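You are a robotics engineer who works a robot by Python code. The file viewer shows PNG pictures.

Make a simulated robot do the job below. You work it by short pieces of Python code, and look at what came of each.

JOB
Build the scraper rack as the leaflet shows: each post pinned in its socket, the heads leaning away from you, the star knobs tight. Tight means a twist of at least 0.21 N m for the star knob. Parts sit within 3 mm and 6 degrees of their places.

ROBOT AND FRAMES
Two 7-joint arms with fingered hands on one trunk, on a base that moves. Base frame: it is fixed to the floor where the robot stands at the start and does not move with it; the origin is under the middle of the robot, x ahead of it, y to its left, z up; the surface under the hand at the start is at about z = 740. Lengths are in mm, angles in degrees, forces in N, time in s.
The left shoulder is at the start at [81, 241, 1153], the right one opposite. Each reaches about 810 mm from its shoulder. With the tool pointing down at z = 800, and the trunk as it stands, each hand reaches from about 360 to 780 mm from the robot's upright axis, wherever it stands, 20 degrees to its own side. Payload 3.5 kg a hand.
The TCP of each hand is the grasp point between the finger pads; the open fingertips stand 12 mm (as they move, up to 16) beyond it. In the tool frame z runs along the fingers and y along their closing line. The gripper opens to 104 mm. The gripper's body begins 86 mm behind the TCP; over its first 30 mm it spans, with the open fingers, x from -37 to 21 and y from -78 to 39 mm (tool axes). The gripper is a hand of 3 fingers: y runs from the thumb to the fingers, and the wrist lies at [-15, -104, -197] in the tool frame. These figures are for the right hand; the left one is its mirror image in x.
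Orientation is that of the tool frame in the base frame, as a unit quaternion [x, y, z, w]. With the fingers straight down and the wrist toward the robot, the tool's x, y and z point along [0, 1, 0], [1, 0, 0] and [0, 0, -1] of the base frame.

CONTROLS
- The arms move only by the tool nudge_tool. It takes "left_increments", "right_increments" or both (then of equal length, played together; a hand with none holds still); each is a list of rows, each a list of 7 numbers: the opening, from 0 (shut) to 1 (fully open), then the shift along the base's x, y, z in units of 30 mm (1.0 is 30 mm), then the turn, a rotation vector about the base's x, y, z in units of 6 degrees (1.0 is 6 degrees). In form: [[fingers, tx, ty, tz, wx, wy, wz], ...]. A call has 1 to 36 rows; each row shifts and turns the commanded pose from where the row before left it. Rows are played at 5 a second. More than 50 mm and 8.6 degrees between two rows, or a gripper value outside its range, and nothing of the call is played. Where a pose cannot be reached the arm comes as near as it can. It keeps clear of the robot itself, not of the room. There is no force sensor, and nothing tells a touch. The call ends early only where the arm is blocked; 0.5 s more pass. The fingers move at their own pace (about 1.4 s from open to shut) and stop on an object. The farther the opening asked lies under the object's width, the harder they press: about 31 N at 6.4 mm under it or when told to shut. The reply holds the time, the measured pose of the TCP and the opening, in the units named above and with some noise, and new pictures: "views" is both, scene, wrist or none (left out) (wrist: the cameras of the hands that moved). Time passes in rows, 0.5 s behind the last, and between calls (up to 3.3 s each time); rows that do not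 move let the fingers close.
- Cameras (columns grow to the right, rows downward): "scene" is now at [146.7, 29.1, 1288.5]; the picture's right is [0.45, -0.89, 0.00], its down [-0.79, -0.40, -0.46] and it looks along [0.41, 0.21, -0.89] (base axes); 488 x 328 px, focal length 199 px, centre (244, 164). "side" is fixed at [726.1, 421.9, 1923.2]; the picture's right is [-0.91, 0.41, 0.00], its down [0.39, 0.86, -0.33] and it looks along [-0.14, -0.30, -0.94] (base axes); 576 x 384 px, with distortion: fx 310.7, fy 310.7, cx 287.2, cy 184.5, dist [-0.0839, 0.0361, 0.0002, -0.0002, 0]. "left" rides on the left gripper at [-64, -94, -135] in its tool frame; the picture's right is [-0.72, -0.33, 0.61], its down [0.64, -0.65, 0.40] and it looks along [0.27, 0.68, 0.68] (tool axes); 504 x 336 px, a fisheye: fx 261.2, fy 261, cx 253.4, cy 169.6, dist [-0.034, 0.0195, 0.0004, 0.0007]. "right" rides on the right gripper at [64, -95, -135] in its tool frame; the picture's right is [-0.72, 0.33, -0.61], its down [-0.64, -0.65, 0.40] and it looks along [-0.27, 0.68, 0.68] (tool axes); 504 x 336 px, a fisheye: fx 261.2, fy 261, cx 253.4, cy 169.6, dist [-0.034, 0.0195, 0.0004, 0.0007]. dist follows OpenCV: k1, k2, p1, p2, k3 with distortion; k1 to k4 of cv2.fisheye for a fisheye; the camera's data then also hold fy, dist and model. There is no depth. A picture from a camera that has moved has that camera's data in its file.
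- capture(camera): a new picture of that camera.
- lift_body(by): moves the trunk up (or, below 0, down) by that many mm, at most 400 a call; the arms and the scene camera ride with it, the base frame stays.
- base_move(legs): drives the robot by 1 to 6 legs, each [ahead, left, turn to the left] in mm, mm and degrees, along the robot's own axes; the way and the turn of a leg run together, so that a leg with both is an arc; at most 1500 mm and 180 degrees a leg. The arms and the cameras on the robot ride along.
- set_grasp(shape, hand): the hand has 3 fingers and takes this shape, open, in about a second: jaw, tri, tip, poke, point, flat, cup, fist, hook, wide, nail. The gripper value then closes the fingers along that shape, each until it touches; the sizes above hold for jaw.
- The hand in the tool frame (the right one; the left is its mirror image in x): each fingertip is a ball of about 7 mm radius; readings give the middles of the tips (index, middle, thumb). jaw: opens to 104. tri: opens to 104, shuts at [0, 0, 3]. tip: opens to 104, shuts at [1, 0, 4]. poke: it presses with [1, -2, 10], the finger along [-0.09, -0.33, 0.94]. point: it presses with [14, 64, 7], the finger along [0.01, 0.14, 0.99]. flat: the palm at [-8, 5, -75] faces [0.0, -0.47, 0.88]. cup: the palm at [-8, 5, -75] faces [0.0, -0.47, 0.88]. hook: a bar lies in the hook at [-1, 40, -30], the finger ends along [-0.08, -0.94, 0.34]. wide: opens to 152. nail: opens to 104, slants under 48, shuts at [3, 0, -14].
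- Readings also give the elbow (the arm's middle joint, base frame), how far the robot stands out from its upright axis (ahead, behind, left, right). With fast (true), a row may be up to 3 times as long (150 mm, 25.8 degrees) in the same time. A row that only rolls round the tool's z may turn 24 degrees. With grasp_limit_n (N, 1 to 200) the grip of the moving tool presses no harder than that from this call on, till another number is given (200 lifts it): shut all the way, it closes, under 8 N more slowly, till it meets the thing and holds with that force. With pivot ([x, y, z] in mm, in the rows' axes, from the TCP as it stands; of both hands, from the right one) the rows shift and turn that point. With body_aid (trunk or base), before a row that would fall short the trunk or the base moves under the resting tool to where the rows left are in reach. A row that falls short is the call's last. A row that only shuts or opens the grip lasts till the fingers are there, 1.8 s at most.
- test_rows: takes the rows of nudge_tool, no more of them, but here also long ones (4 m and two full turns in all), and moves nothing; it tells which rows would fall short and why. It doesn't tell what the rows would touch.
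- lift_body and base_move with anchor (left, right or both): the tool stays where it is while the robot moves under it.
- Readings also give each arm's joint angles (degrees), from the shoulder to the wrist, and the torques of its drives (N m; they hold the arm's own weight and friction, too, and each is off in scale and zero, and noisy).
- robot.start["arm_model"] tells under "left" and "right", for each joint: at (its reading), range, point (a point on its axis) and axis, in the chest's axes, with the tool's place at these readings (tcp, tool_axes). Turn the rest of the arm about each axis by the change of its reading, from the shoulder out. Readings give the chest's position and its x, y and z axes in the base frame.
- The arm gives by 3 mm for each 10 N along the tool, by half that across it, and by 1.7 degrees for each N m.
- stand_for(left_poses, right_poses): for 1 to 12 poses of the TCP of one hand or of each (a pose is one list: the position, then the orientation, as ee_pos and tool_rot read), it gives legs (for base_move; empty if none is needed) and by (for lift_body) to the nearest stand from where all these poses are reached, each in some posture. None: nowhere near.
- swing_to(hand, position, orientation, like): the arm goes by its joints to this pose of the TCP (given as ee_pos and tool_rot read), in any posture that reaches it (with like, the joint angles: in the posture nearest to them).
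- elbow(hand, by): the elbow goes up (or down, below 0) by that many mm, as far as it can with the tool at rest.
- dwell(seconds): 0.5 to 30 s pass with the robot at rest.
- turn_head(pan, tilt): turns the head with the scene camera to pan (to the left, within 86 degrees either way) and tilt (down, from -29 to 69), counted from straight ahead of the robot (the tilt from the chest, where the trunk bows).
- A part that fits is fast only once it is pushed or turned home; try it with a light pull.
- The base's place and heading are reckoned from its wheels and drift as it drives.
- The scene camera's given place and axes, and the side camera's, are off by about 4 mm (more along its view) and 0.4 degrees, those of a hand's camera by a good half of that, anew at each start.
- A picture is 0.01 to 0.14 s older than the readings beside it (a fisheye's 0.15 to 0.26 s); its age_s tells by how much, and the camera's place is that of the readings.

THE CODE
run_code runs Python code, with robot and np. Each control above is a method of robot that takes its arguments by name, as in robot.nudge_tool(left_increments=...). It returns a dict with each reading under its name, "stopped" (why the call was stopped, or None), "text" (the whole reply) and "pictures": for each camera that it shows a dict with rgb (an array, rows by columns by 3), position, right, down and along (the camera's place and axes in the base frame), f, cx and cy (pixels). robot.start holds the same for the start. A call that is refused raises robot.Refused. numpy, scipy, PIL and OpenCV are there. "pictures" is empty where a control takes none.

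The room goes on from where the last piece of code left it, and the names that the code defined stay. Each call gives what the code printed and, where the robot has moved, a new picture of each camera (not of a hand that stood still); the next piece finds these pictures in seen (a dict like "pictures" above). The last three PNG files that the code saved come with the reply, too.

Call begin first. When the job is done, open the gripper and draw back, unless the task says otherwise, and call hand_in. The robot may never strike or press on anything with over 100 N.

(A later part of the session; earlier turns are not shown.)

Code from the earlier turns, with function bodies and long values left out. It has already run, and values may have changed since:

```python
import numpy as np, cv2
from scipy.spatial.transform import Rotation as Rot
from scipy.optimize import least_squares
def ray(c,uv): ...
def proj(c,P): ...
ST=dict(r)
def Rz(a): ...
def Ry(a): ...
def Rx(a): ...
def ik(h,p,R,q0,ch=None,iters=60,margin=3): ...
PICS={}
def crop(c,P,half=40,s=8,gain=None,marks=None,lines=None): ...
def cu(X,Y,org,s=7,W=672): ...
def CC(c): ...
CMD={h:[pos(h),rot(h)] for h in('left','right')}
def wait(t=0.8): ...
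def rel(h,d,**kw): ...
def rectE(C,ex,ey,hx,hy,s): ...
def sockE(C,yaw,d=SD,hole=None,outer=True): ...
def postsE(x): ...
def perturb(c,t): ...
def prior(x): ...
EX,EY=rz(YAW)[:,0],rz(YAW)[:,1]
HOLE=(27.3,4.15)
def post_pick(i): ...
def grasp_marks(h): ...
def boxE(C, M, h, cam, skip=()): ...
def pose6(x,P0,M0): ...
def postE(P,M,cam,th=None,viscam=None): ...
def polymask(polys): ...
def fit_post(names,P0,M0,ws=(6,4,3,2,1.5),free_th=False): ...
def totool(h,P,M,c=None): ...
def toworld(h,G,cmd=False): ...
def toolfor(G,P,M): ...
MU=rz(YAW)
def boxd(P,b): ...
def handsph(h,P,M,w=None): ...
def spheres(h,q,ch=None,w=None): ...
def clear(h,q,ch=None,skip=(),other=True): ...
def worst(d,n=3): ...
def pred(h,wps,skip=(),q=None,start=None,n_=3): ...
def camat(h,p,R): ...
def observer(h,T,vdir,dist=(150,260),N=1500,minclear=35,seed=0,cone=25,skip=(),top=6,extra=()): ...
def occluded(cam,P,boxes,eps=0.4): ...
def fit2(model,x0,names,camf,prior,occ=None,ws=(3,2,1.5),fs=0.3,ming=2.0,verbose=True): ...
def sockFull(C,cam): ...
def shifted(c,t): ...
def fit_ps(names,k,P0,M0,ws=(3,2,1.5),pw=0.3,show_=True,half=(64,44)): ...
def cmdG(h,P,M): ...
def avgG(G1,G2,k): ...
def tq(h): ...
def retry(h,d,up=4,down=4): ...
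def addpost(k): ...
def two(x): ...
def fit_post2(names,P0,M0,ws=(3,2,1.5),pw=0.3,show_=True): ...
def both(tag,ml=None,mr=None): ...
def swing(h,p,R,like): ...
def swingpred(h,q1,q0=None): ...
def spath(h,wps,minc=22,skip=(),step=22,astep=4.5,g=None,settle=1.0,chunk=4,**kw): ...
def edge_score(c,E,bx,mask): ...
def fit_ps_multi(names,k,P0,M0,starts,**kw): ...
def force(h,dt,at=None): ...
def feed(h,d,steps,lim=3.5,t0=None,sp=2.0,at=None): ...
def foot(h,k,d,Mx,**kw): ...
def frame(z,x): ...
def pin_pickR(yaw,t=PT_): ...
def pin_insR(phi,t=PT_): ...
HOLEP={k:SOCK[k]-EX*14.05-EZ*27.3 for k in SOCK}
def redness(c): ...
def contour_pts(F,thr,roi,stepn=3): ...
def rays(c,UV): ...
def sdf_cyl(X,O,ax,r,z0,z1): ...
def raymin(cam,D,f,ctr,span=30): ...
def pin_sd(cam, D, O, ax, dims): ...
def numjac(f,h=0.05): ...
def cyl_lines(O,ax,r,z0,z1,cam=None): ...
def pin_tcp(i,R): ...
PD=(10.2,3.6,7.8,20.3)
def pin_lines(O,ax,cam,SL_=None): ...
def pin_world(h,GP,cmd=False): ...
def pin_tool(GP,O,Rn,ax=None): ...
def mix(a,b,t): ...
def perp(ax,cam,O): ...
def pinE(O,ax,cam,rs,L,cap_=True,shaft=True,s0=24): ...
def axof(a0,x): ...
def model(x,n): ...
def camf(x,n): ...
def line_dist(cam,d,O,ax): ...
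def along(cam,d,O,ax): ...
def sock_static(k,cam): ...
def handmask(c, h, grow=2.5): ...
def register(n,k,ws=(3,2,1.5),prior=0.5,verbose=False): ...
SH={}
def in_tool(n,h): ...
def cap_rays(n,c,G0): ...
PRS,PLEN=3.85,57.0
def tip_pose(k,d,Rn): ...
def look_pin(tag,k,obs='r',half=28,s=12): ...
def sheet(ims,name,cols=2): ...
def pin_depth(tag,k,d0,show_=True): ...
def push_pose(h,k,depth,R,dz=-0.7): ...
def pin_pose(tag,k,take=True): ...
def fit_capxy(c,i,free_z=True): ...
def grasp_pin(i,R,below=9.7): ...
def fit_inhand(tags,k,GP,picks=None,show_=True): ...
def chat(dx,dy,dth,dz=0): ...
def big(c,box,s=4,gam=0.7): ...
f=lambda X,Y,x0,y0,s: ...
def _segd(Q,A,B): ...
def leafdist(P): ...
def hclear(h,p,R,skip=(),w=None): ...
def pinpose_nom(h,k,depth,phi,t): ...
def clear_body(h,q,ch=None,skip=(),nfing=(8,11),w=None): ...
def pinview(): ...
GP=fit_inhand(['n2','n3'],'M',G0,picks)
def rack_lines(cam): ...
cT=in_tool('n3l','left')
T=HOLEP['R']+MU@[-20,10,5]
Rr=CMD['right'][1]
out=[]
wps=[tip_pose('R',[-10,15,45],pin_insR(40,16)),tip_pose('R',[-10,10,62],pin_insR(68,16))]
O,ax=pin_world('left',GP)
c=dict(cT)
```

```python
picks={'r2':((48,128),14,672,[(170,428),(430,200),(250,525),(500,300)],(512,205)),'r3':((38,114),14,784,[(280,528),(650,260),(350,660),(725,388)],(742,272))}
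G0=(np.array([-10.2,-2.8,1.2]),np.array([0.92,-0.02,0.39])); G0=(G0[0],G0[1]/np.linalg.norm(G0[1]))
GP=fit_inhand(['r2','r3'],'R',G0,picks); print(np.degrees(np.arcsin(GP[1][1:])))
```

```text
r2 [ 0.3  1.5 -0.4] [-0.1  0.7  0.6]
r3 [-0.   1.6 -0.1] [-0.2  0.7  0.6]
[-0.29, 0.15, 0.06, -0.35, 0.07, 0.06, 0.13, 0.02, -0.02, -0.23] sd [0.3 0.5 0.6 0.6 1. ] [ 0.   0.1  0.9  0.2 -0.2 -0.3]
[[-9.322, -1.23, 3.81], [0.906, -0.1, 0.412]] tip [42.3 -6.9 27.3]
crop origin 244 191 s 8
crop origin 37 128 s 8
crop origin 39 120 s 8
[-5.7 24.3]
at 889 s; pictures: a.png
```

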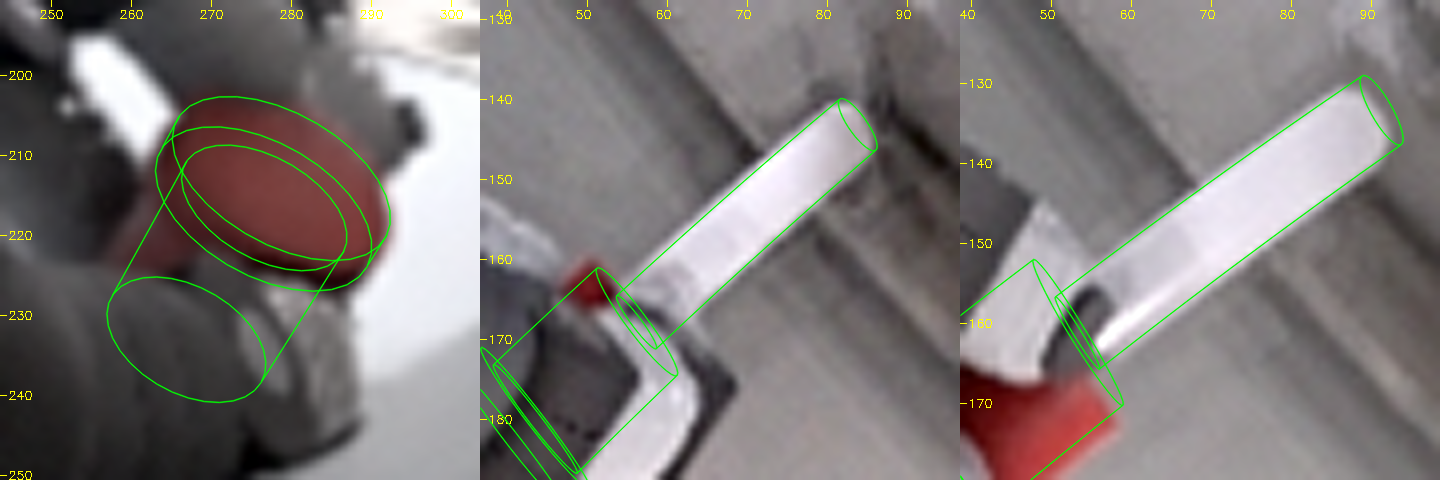

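```python
for phi in (28,33,38,43):
    for d in ([-6,20,15],[-5,0,0],[24,0,0]):
        p,R=tip_pose('R',d,pin_insR(phi,24)); q,e=ik('left',p,R,[58,3,-66,57,109,-28,-85]); 
        print(phi,d,round(e),worst(clear_body('left',q,nfing=(),skip=('rail',)),4),q.round())
```

```text
28 [-6, 20, 15] 0 {'leaf0': 21, 'sockR8': 38, 'postR8': 45, 'table11': 54} [ 61.  11. -75.  70.  98. -19. -75.]
28 [-5, 0, 0] 0 {'leaf2': 17, 'sockR8': 37, 'table11': 39, 'postR8': 44} [ 59.   6. -72.  63. 101. -20. -82.]
28 [24, 0, 0] 0 {'sockR8': 8, 'postR8': 15, 'leaf-1': 28, 'table11': 39} [ 60.   1. -65.  52. 107. -27. -94.]
33 [-6, 20, 15] 0 {'leaf2': 26, 'sockR8': 38, 'postR8': 45, 'table11': 53} [ 55.  10. -66.  68. 106. -22. -89.]
33 [-5, 0, 0] 0 {'leaf2': 15, 'sockR8': 37, 'table11': 38, 'postR8': 44} [ 53.   5. -63.  61. 108. -24. -96.]
33 [24, 0, 0] 0 {'sockR8': 8, 'postR8': 15, 'leaf4': 33, 'table11': 38} [  56.   -1.  -57.   49.  112.  -30. -106.]
38 [-6, 20, 15] 0 {'leaf3': 27, 'sockR8': 38, 'postR8': 45, 'table11': 52} [  49.    8.  -57.   66.  112.  -27. -102.]
38 [-5, 0, 0] 0 {'leaf2': 15, 'table11': 37, 'sockR8': 37, 'postR8': 44} [  49.    3.  -55.   58.  114.  -28. -108.]
38 [24, 0, 0] 0 {'sockR8': 8, 'postR8': 15, 'leaf4': 36, 'table11': 38} [  53.   -2.  -50.   46.  117.  -34. -116.]
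43 [-6, 20, 15] 0 {'leaf3': 26, 'sockR8': 38, 'table4': 42, 'postR8': 45} [  45.    5.  -50.   62.  118.  -31. -112.]
43 [-5, 0, 0] 0 {'leaf2': 15, 'table4': 27, 'sockR8': 37, 'postR8': 44} [  46.   -0.  -48.   54.  119.  -33. -118.]
43 [24, 0, 0] 0 {'sockR8': 8, 'postR8': 15, 'leaf4': 24, 'table4': 27} [  51.   -5.  -44.   41.  122.  -39. -125.]
at 889 s; pictures: none, as the robot has not moved
```

```python
RI=pin_insR(35,24)
wps=[tip_pose('R',[-7,25,45],pin_insR(45,24)),tip_pose('R',[-6,15,18],RI),tip_pose('R',[-5,-1.5,0.3],RI)]; print(pred('left',wps,skip=('rail',)))
spath('left',wps,minc=10,step=6,astep=2.0,skip=('rail',)); wait(0.5)
_=look_pin('r4','R',half=24,s=12)
```

```text
({'leaf': 15, 'sockR': 37, 'table': 38}, 0, [54, 5, -65, 60, 117, -23, -104])
left clear {'leaf': 12, 'table': 36, 'sockR': 39} q [55.4, 6.1, -68.5, 61.2, 121.4, -20.1, -104.7]
tip by own camera [-6.2 -0.3 -0.4] axis [1.0, 0.001, 0.003] shifts [1.  1.6 0.1] [-0.1  0.7  0.4]
crop origin 74 132 s 12
crop origin 74 132 s 12
crop origin 230 186 s 8
at 898 s; pictures: scene, left, side, a.png
```

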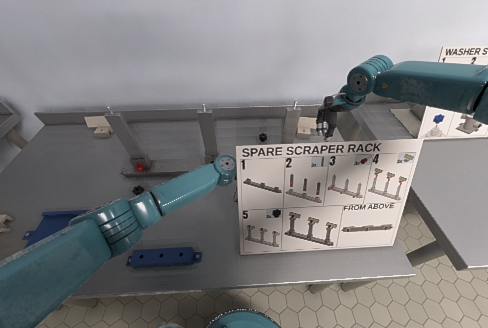

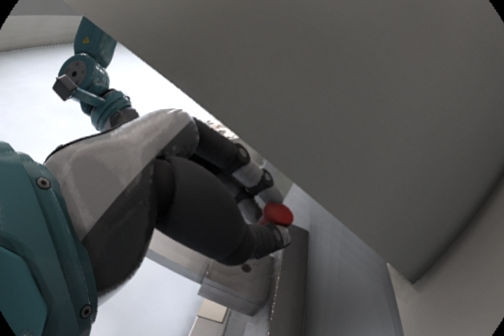

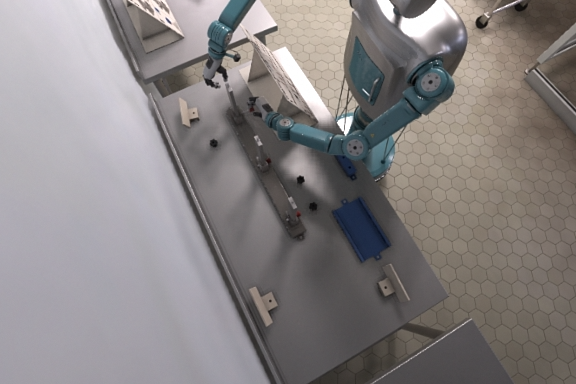

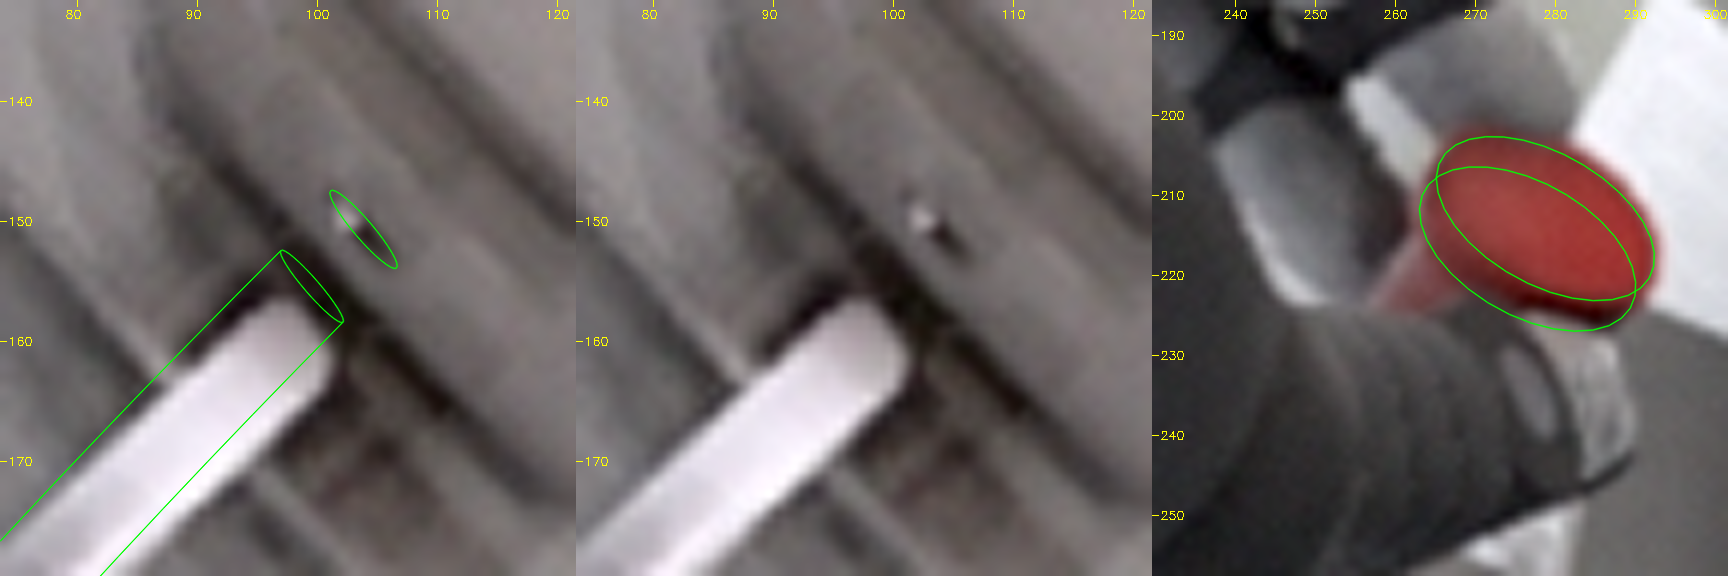

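```python
def fit_update(tag,G,pick,sy=6,sz=1.5,st=0.7):
    cr=in_tool(tag+'r','left'); cl=in_tool(tag+'l','left')
    cp=contour_pts(redness(PICS[tag+'l']),0.33,[245,180,305,235]); D0=rays(cl,cp); p=cl['position']
    d=raymin(p,D0,lambda X:sdf_cyl(X,G[0],G[1],PD[0],0,PD[1]),G[0]); n_,m_=perp(G[1],p,G[0]); side=(p+D0*((G[0]-p)@D0.T)[:,None]-G[0])@m_; D=D0[(np.abs(d)<2)&(side<3)]
    piv=G[0]+G[1]*10; e2=np.cross(G[1],[0,1,0]); e2/=np.linalg.norm(e2)
    def mk_(x):
        R=Rot.from_rotvec(np.array([0,-x[0],0])+e2*x[1],degrees=True); return piv+R.apply(G[0]-piv)+x[2:5],R.apply(G[1])
    def res(x):
        O,ax=mk_(x); o,s_,W,pts,end=pick; cam=cr['position']+x[5:8]; v=[]
        for q in pts:
            nn=np.cross(ray(cr,cu(*q,o,s_,W)),ax); v.append((O-cam)@nn/np.linalg.norm(nn))
        out=[(v[0]+v[2])/2/0.25,(v[1]+v[3])/2/0.25,(along(cam,ray(cr,cu(*end,o,s_,W)),O,ax)-PLEN+0.7)/0.7]
        out+=list((raymin(p,D,lambda X:sdf_cyl(X,O,ax,PD[0],0,PD[1]),O)-x[-1])/0.25/np.sqrt(len(D)/6))
        return np.r_[out,x[0]/sy,x[1]/sz,x[2:5]/st,x[5:8]/0.5,(x[-1]+0.1)/0.2]
    s=least_squares(res,np.zeros(9),jac=numjac(res),loss='soft_l1'); print(np.round(s.x,2).tolist(),np.round(s.fun[:3],1)); G2=mk_(s.x)
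    print(np.round(G2,3).tolist(),np.degrees(np.arcsin(G2[1][1:])),'tip change',G2[0]+G2[1]*PLEN-G[0]-G[1]*PLEN)
    sheet([crop(cl,G2[0]+G2[1]*5,half=24,s=12,lines=pin_lines(*G2,p)),crop(shifted(cr,s.x[5:8]),G2[0]+G2[1]*42,half=24,s=12,lines=pin_lines(*G2,cr['position'],(PRS,PLEN)))],'a.png'); return G2
G2=fit_update('r4',GP,((74,132),12,576,[(40,500),(242,322),(140,558),(316,392)],(309,325)))
GPold=GP; GP=G2
O,ax=pin_world('left',GP); print('tip',MU.T@(O+SH['r4l']+ax*PLEN-HOLEP['R']),np.round(MU.T@ax,3).tolist())
for d in ([-4,-1.5,0],[0,-1.5,0],[24,-1.5,0]):
    p,R=tip_pose('R',d,RI); q,e=ik('left',p,R,ST['left_joint angles']); print(d,round(e),worst(clear_body('left',q,nfing=(),skip=('rail',)),4),q.round())
```

```text
[3.55, 0.89, -0.71, -0.24, -0.24, 0.11, 0.09, 0.14, -0.06] [ 0.6 -0.5 -0.5]
[[-9.77, -1.628, 3.01], [0.88, -0.084, 0.468]] [-4.8 27.9] tip change [-1.9  0.5  2.4]
crop origin 252 193 s 12
crop origin 65 144 s 12
tip [-7.  -2.3 -2.6] [0.998, -0.047, -0.039]
[-4, -1.5, 0] 0 {'leaf2': 8, 'sockR8': 36, 'table11': 38, 'postR8': 43} [  54.    7.  -69.   63.  120.  -16. -105.]
[0, -1.5, 0] 0 {'leaf2': 12, 'sockR8': 32, 'table11': 38, 'postR8': 39} [  54.    6.  -68.   62.  120.  -17. -106.]
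[24, -1.5, 0] 0 {'sockR8': 8, 'postR8': 15, 'leaf4': 27, 'table11': 38} [  55.    2.  -63.   53.  122.  -23. -112.]
at 898 s; pictures: a.png
```

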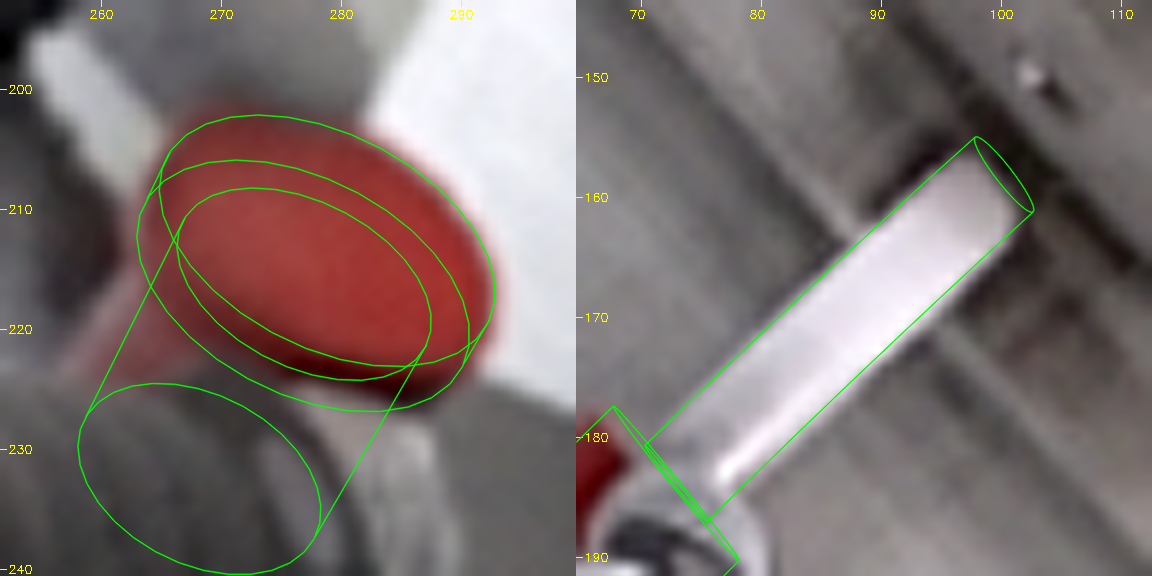

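```python
rel('left',MU@[3.5,2.4,2.7],step=1.5,free=False,check=False); wait(0.5)
t0=tq('left'); _=look_pin('r5','R',half=24,s=12)
```

```text
tip by own camera [-3.3 -1.2  0.8] axis [0.998, -0.047, -0.039] shifts [ 0.4  0.7 -0.6] [-0.1  0.7  0.4]
crop origin 74 132 s 12
crop origin 74 132 s 12
crop origin 230 186 s 8
at 901 s; pictures: scene, left, side, a.png
```

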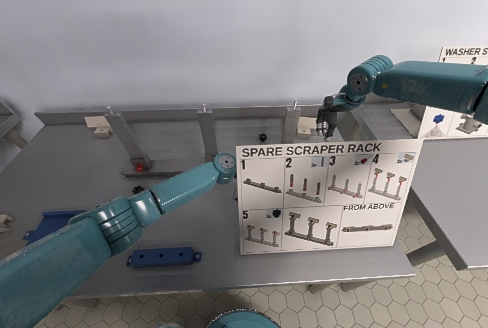

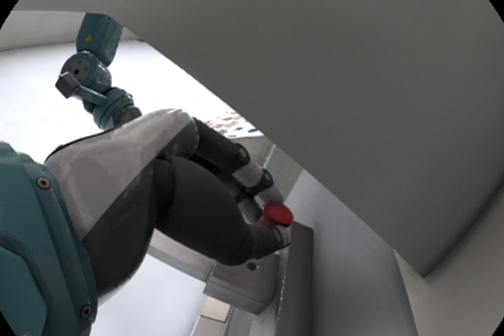

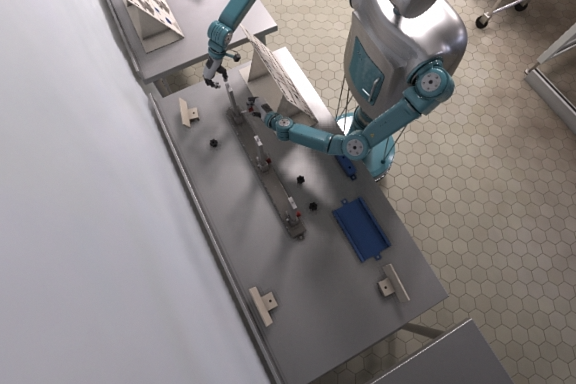

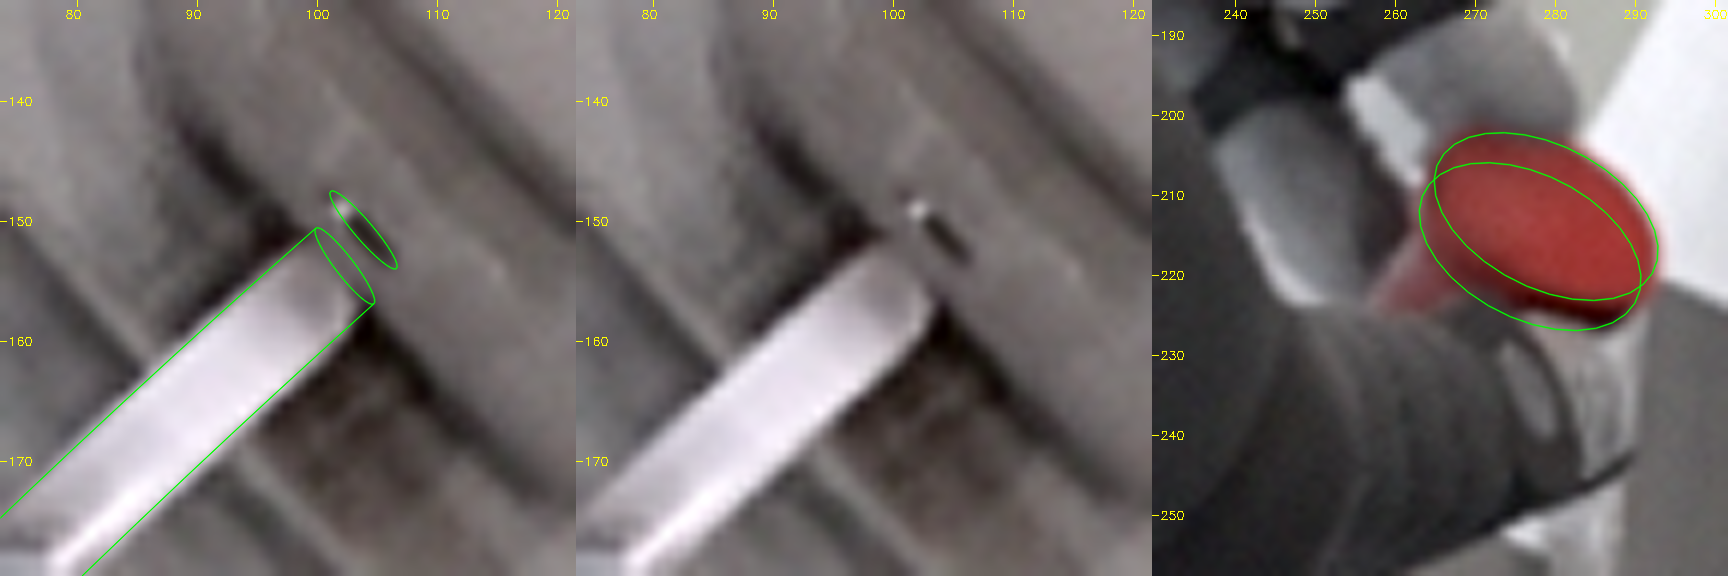

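```python
rel('left',MU@[1.5,1.1,-0.2],step=1,free=False,check=False)
feed('left',EX,[2,2,2,2],t0=t0,lim=2.5,sp=1); wait(0.5); _=look_pin('r6','R',half=24,s=12)
```

```text
2 F [-0.   0.3 -0.1] [-0.02, -0.03, -0.01] [ 0.4 -0.9  0.9]
4 F [ 0.   0.2 -0.1] [0.0, 0.0, 0.04] [-2.5  0.3  0.8]
  path err [-2.4 -1.5  1.4] [0.  0.1 0.1]
6 F [-3.6  0.4  0.2] [-0.15, 0.71, -0.12] [-2.4 -1.5  1.4]
load
tip by own camera [ 2.  -0.   1.9] axis [0.998, -0.045, -0.042] shifts [0.2 1.4 0.3] [-0.   0.8  0.2]
crop origin 74 132 s 12
crop origin 74 132 s 12
crop origin 230 186 s 8
at 906 s; pictures: scene, left, side, a.png
```

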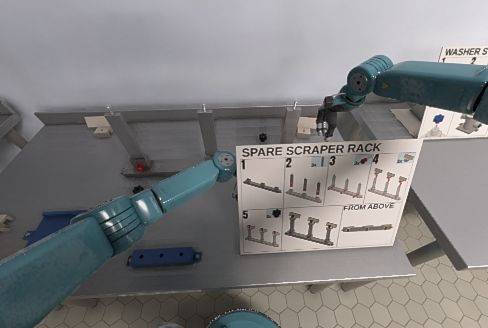

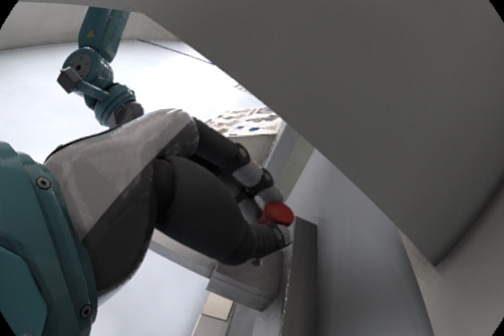

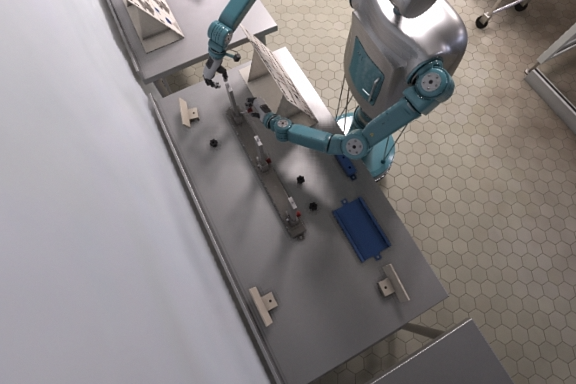

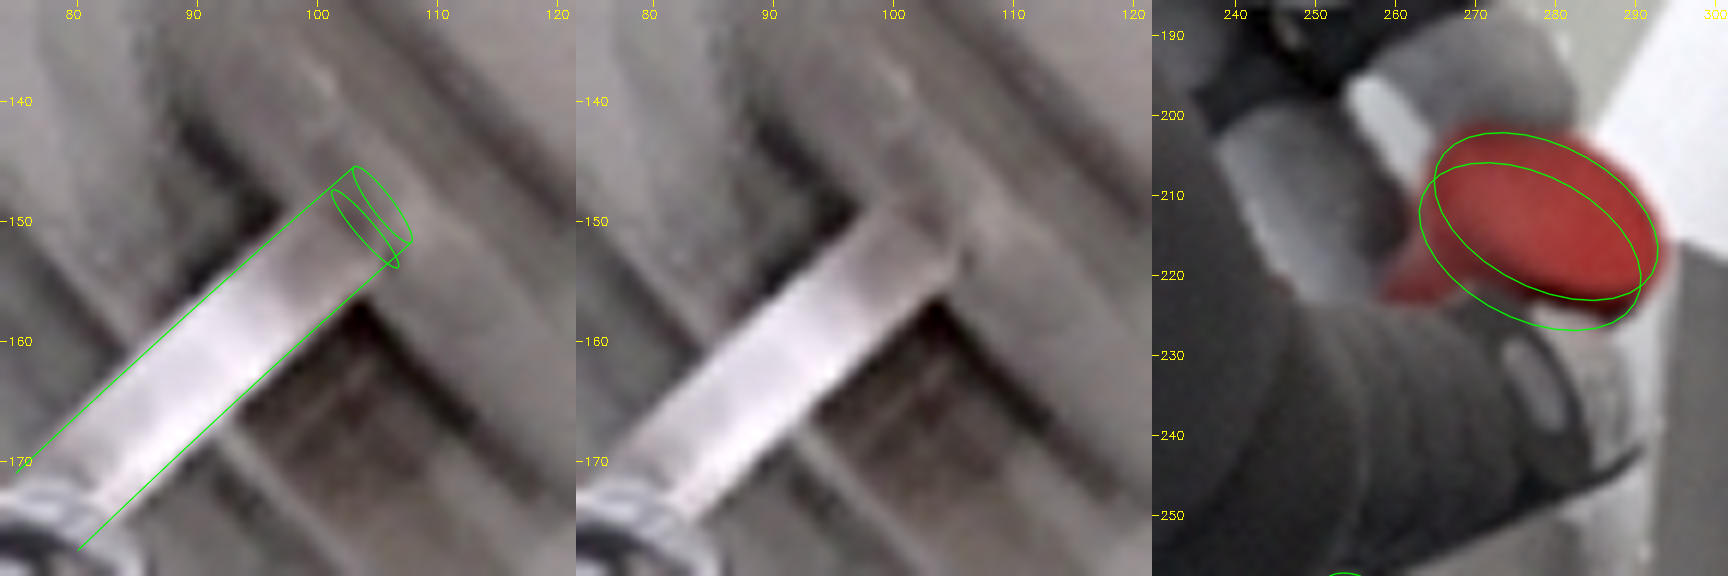

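```python
ims=[]
for t in ('r4','r5','r6'):
    cl=shifted(CC(PICS[t+'l']),SH[t+'l']); tp,tR=PICS[t+'l']['T']['left']; O=tp+tR.apply(GP[0])+SH[t+'l']; ax=tR.apply(GP[1])
    ims.append(crop(cl,HOLEP['R'],half=16,s=16,lines=cyl_lines(HOLEP['R'],EX,HOLE[1],0,0)[:1]+cyl_lines(O,ax,PRS,PLEN,PLEN)[:1]))
    ims.append(crop(cl,HOLEP['R'],half=16,s=16))
sheet(ims[0::2]+ims[1::2],'a.png',3); print(proj(cl,np.array([HOLEP['R'],HOLEP['R']+[0,0,3],HOLEP['R']+EY*3])))
```

```text
crop origin 229 251 s 16
crop origin 229 251 s 16
crop origin 235 249 s 16
crop origin 235 249 s 16
crop origin 239 245 s 16
crop origin 239 245 s 16
[[254.9 261.1]
 [251.6 259.7]
 [254.2 263.6]]
at 906 s; pictures: a.png
```

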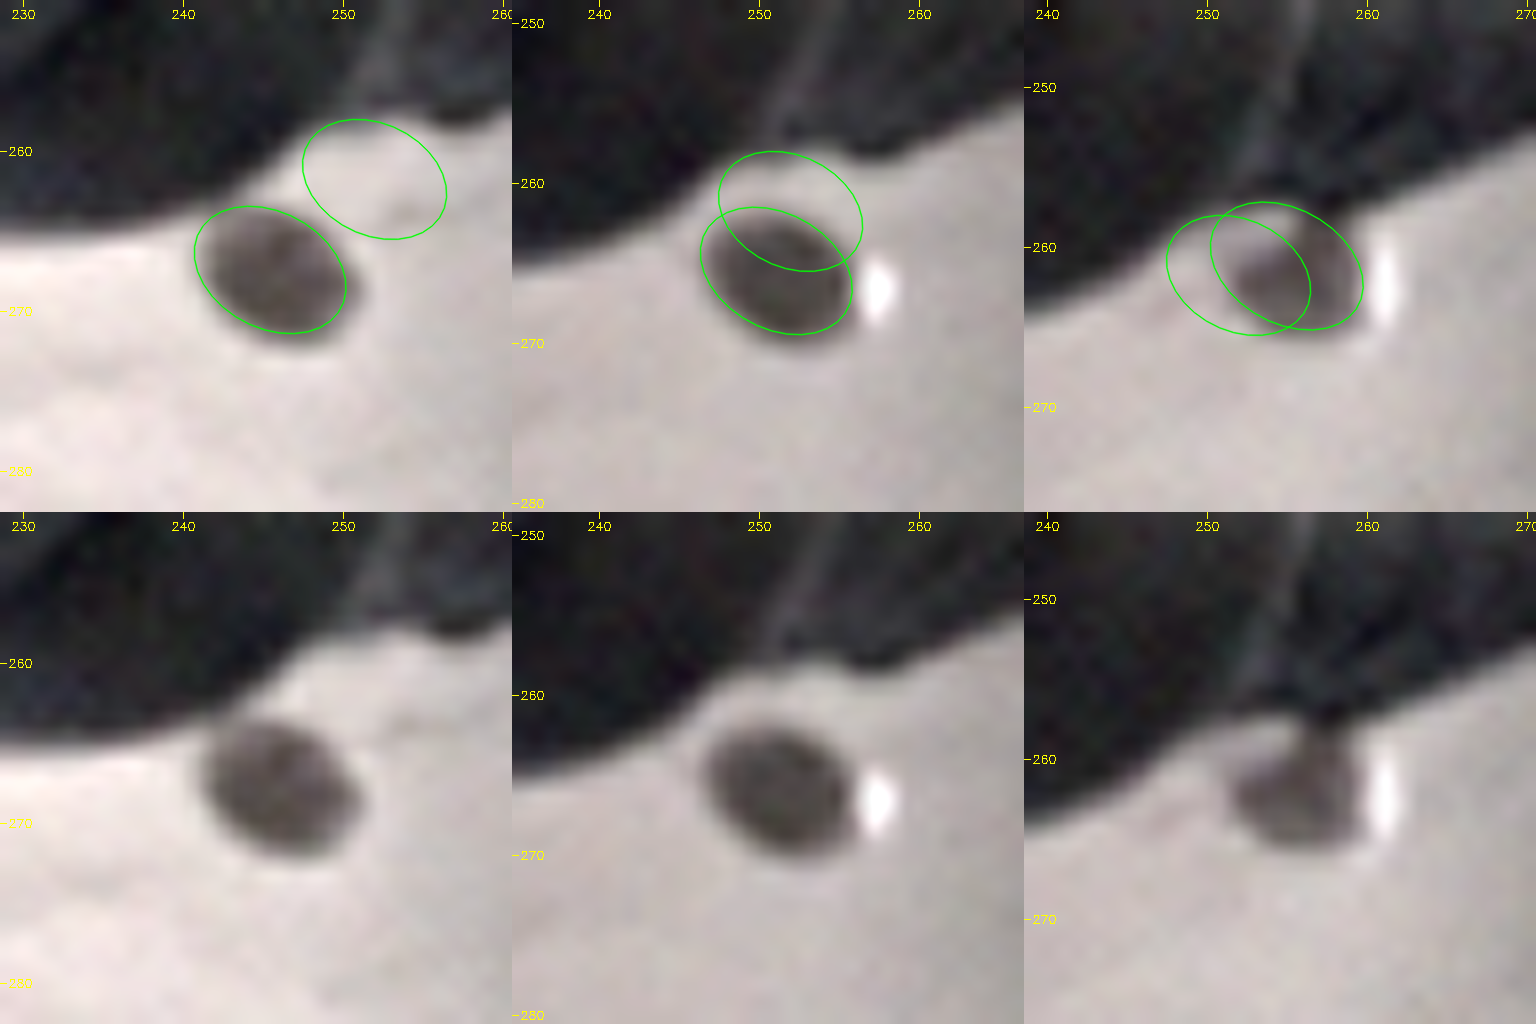

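```python
rel('left',-EX*4,step=1.5,free=False,check=False)
rel('left',MU@[0,0.3,-3.0],step=1.0,free=False,check=False); wait(0.5)
cr,O,ax=look_pin('r7','R',half=24,s=12); print(force('left',tq('left')-t0))
def tipview(t,name='b.png'):
    cl=shifted(CC(PICS[t+'l']),SH[t+'l']); tp,tR=PICS[t+'l']['T']['left']; O=tp+tR.apply(GP[0])+SH[t+'l']; ax=tR.apply(GP[1])
    sheet([crop(cl,HOLEP['R'],half=16,s=16,lines=cyl_lines(HOLEP['R'],EX,HOLE[1],0,0)[:1]+cyl_lines(O,ax,PRS,PLEN-2,PLEN-2)[:1]),crop(cl,HOLEP['R'],half=16,s=16)],name)
tipview('r7')
```

```text
tip by own camera [-0.2  2.2 -2.3] axis [0.998, -0.045, -0.04] shifts [-0.2  1.2 -0.4] [-0.1  0.7  0.6]
crop origin 74 132 s 12
crop origin 74 132 s 12
crop origin 230 186 s 8
[-0.2  0.4  0.3]
crop origin 234 243 s 16
crop origin 234 243 s 16
at 910 s; pictures: scene, left, side, a.png, b.png
```

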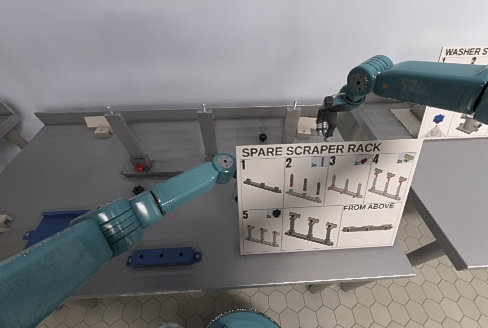

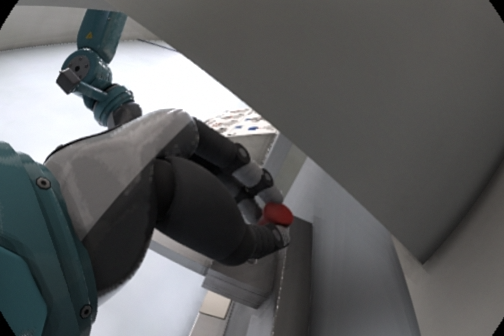

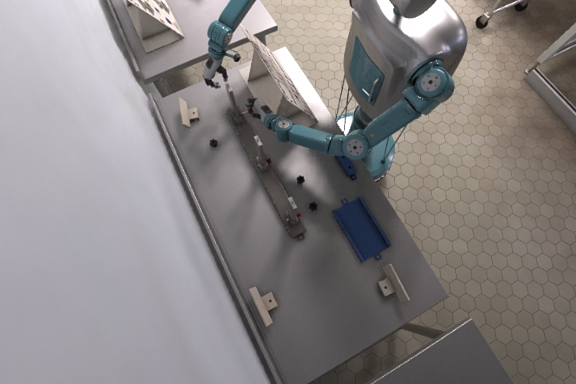

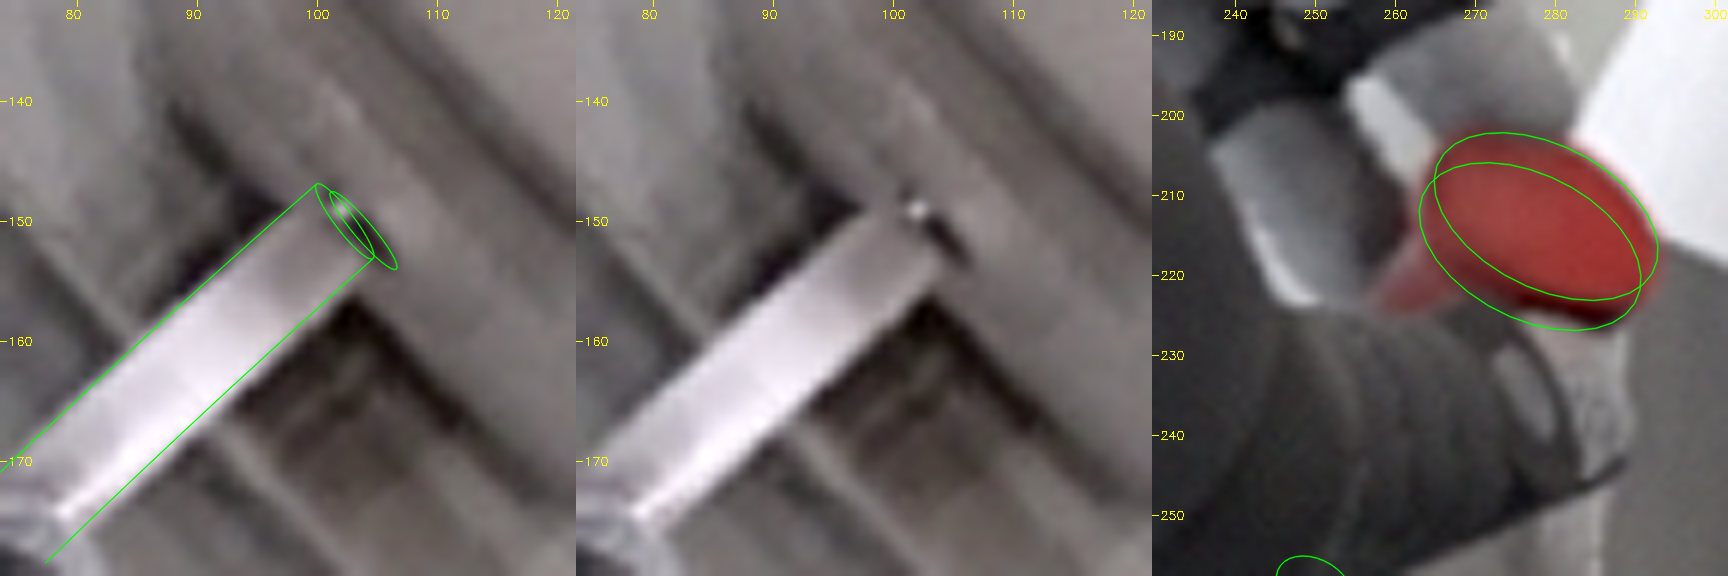

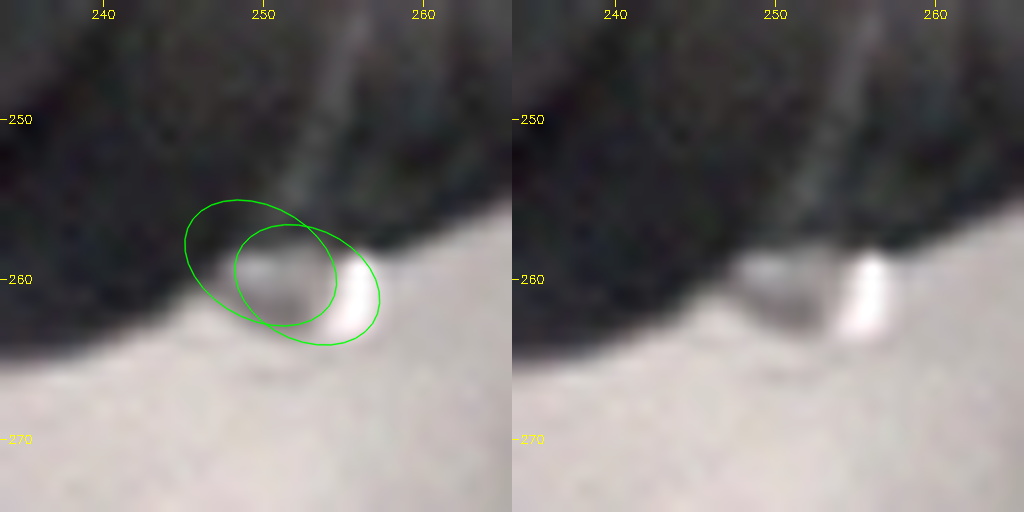

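```python
rel('left',MU@[0,-1.1,0],step=1.0,free=False,check=False)
feed('left',EX,[2,2,2,2],t0=t0,lim=2.5,sp=1); wait(0.5); _=look_pin('r8','R',half=24,s=12); tipview('r8')
```

```text
2 F [-2.4  0.1 -0.2] [-0.06, 0.53, -0.1] [-1.  -0.3  1.2]
4 F [-3.8  0.2 -0.5] [-0.08, 0.81, -0.12] [-2.6 -1.   0.5]
load
tip by own camera [ 1.6  0.6 -3.3] axis [0.998, -0.047, -0.041] shifts [-0.2  2.3 -0.9] [-0.1  0.6 -0. ]
crop origin 74 132 s 12
crop origin 74 132 s 12
crop origin 230 186 s 8
crop origin 233 242 s 16
crop origin 233 242 s 16
at 914 s; pictures: scene, side, a.png, b.png
```

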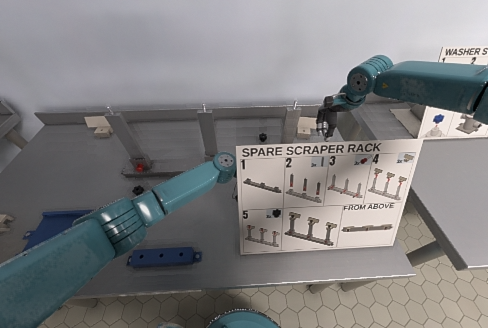

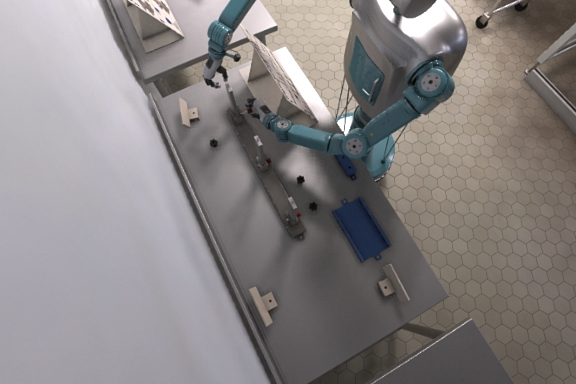

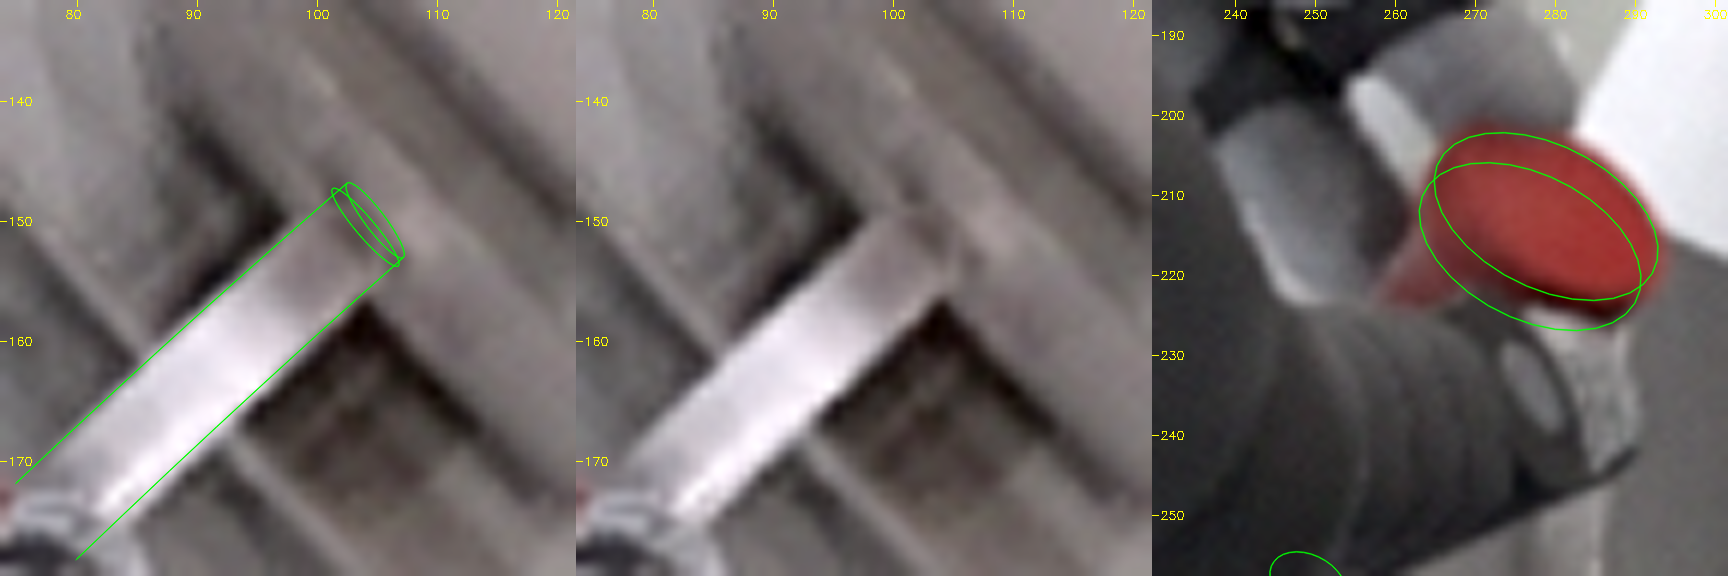

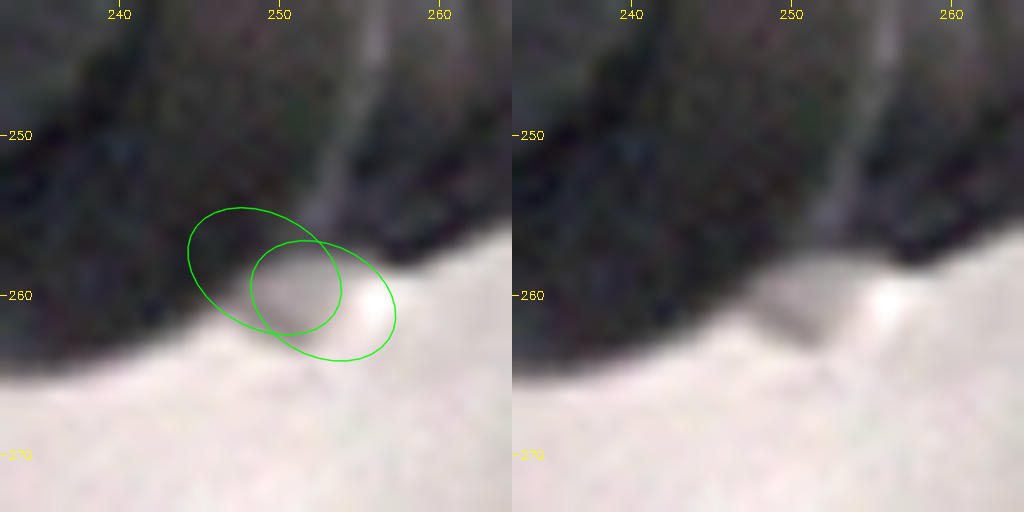

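```python
rel('left',-EX*5,step=1.5,free=False,check=False)
rel('left',MU@[0,0,2.0],step=1.0,free=False,check=False); wait(0.5)
cr,O,ax=look_pin('r9','R',half=24,s=12); print(force('left',tq('left')-t0)); tipview('r9')
```

```text
tip by own camera [-1.9  1.7 -0.3] axis [0.998, -0.048, -0.039] shifts [0.3 2.  0.3] [-0.2  0.7  0.6]
crop origin 74 132 s 12
crop origin 74 132 s 12
crop origin 230 186 s 8
[-0.2  0.7 -0.1]
crop origin 235 245 s 16
crop origin 235 245 s 16
at 918 s; pictures: scene, left, side, a.png, b.png
```

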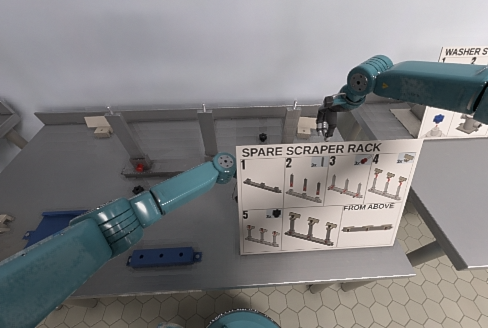

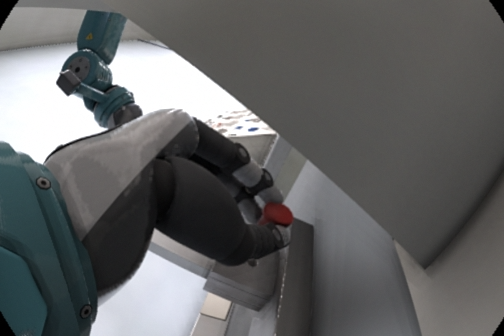

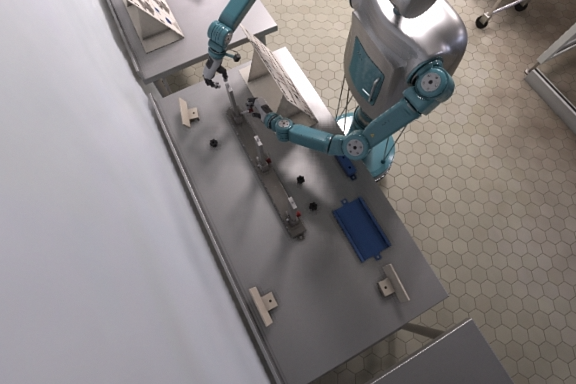

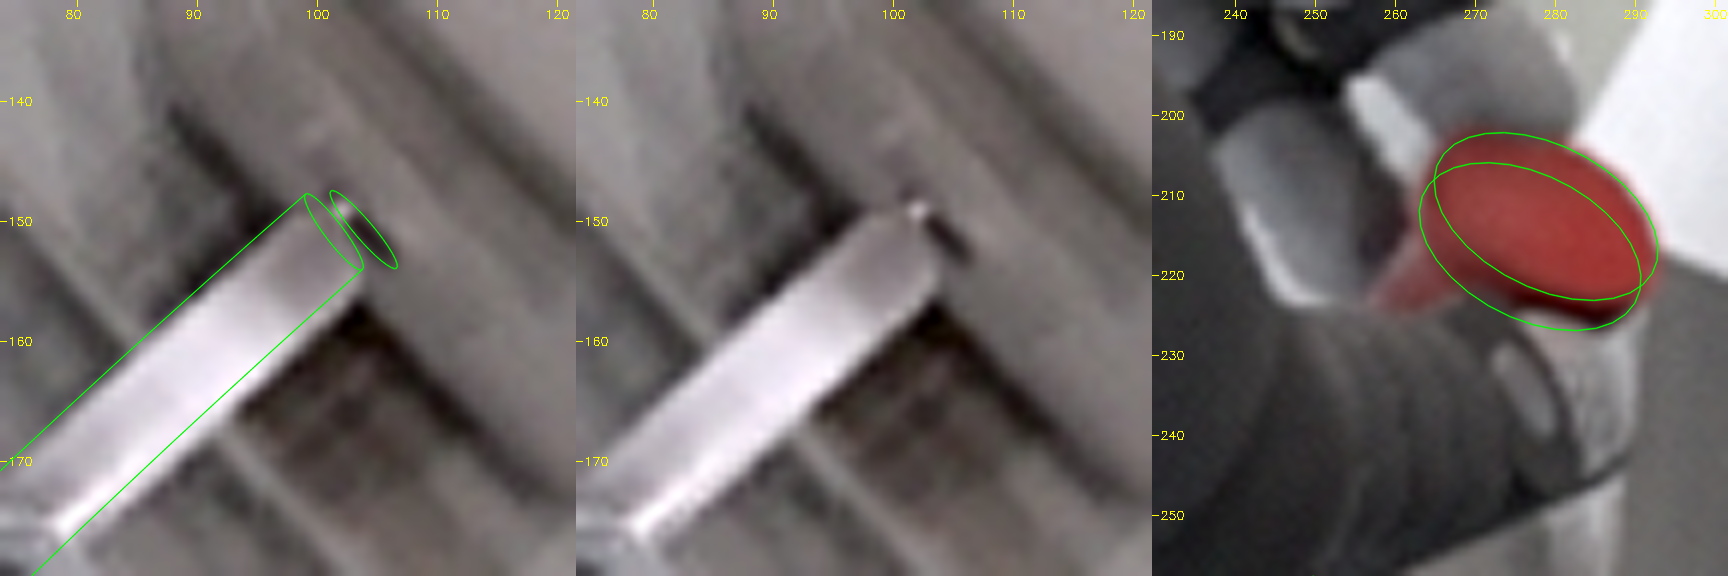

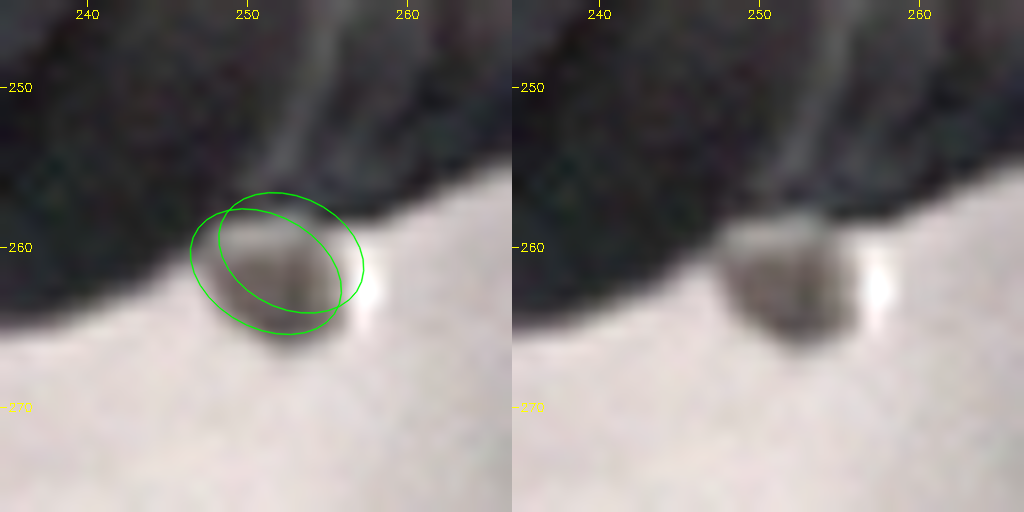

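```python
rel('left',MU@[1.5,-0.7,-0.6],step=1.0,free=False,check=False)
feed('left',EX,[2,2,2,2],t0=t0,lim=2.5,sp=1); wait(0.5); _=look_pin('r10','R',half=24,s=12); tipview('r10')
```

```text
2 F [-2.9  0.   0.2] [-0.11, 0.61, -0.1] [-1.3 -0.2  0.8]
load
tip by own camera [ 1.1  1.2 -1.4] axis [0.998, -0.048, -0.039] shifts [-0.5  2.9 -0.9] [-0.1  0.7  0.4]
crop origin 74 132 s 12
crop origin 74 132 s 12
crop origin 230 186 s 8
crop origin 235 243 s 16
crop origin 235 243 s 16
at 922 s; pictures: scene, left, side, a.png, b.png
```

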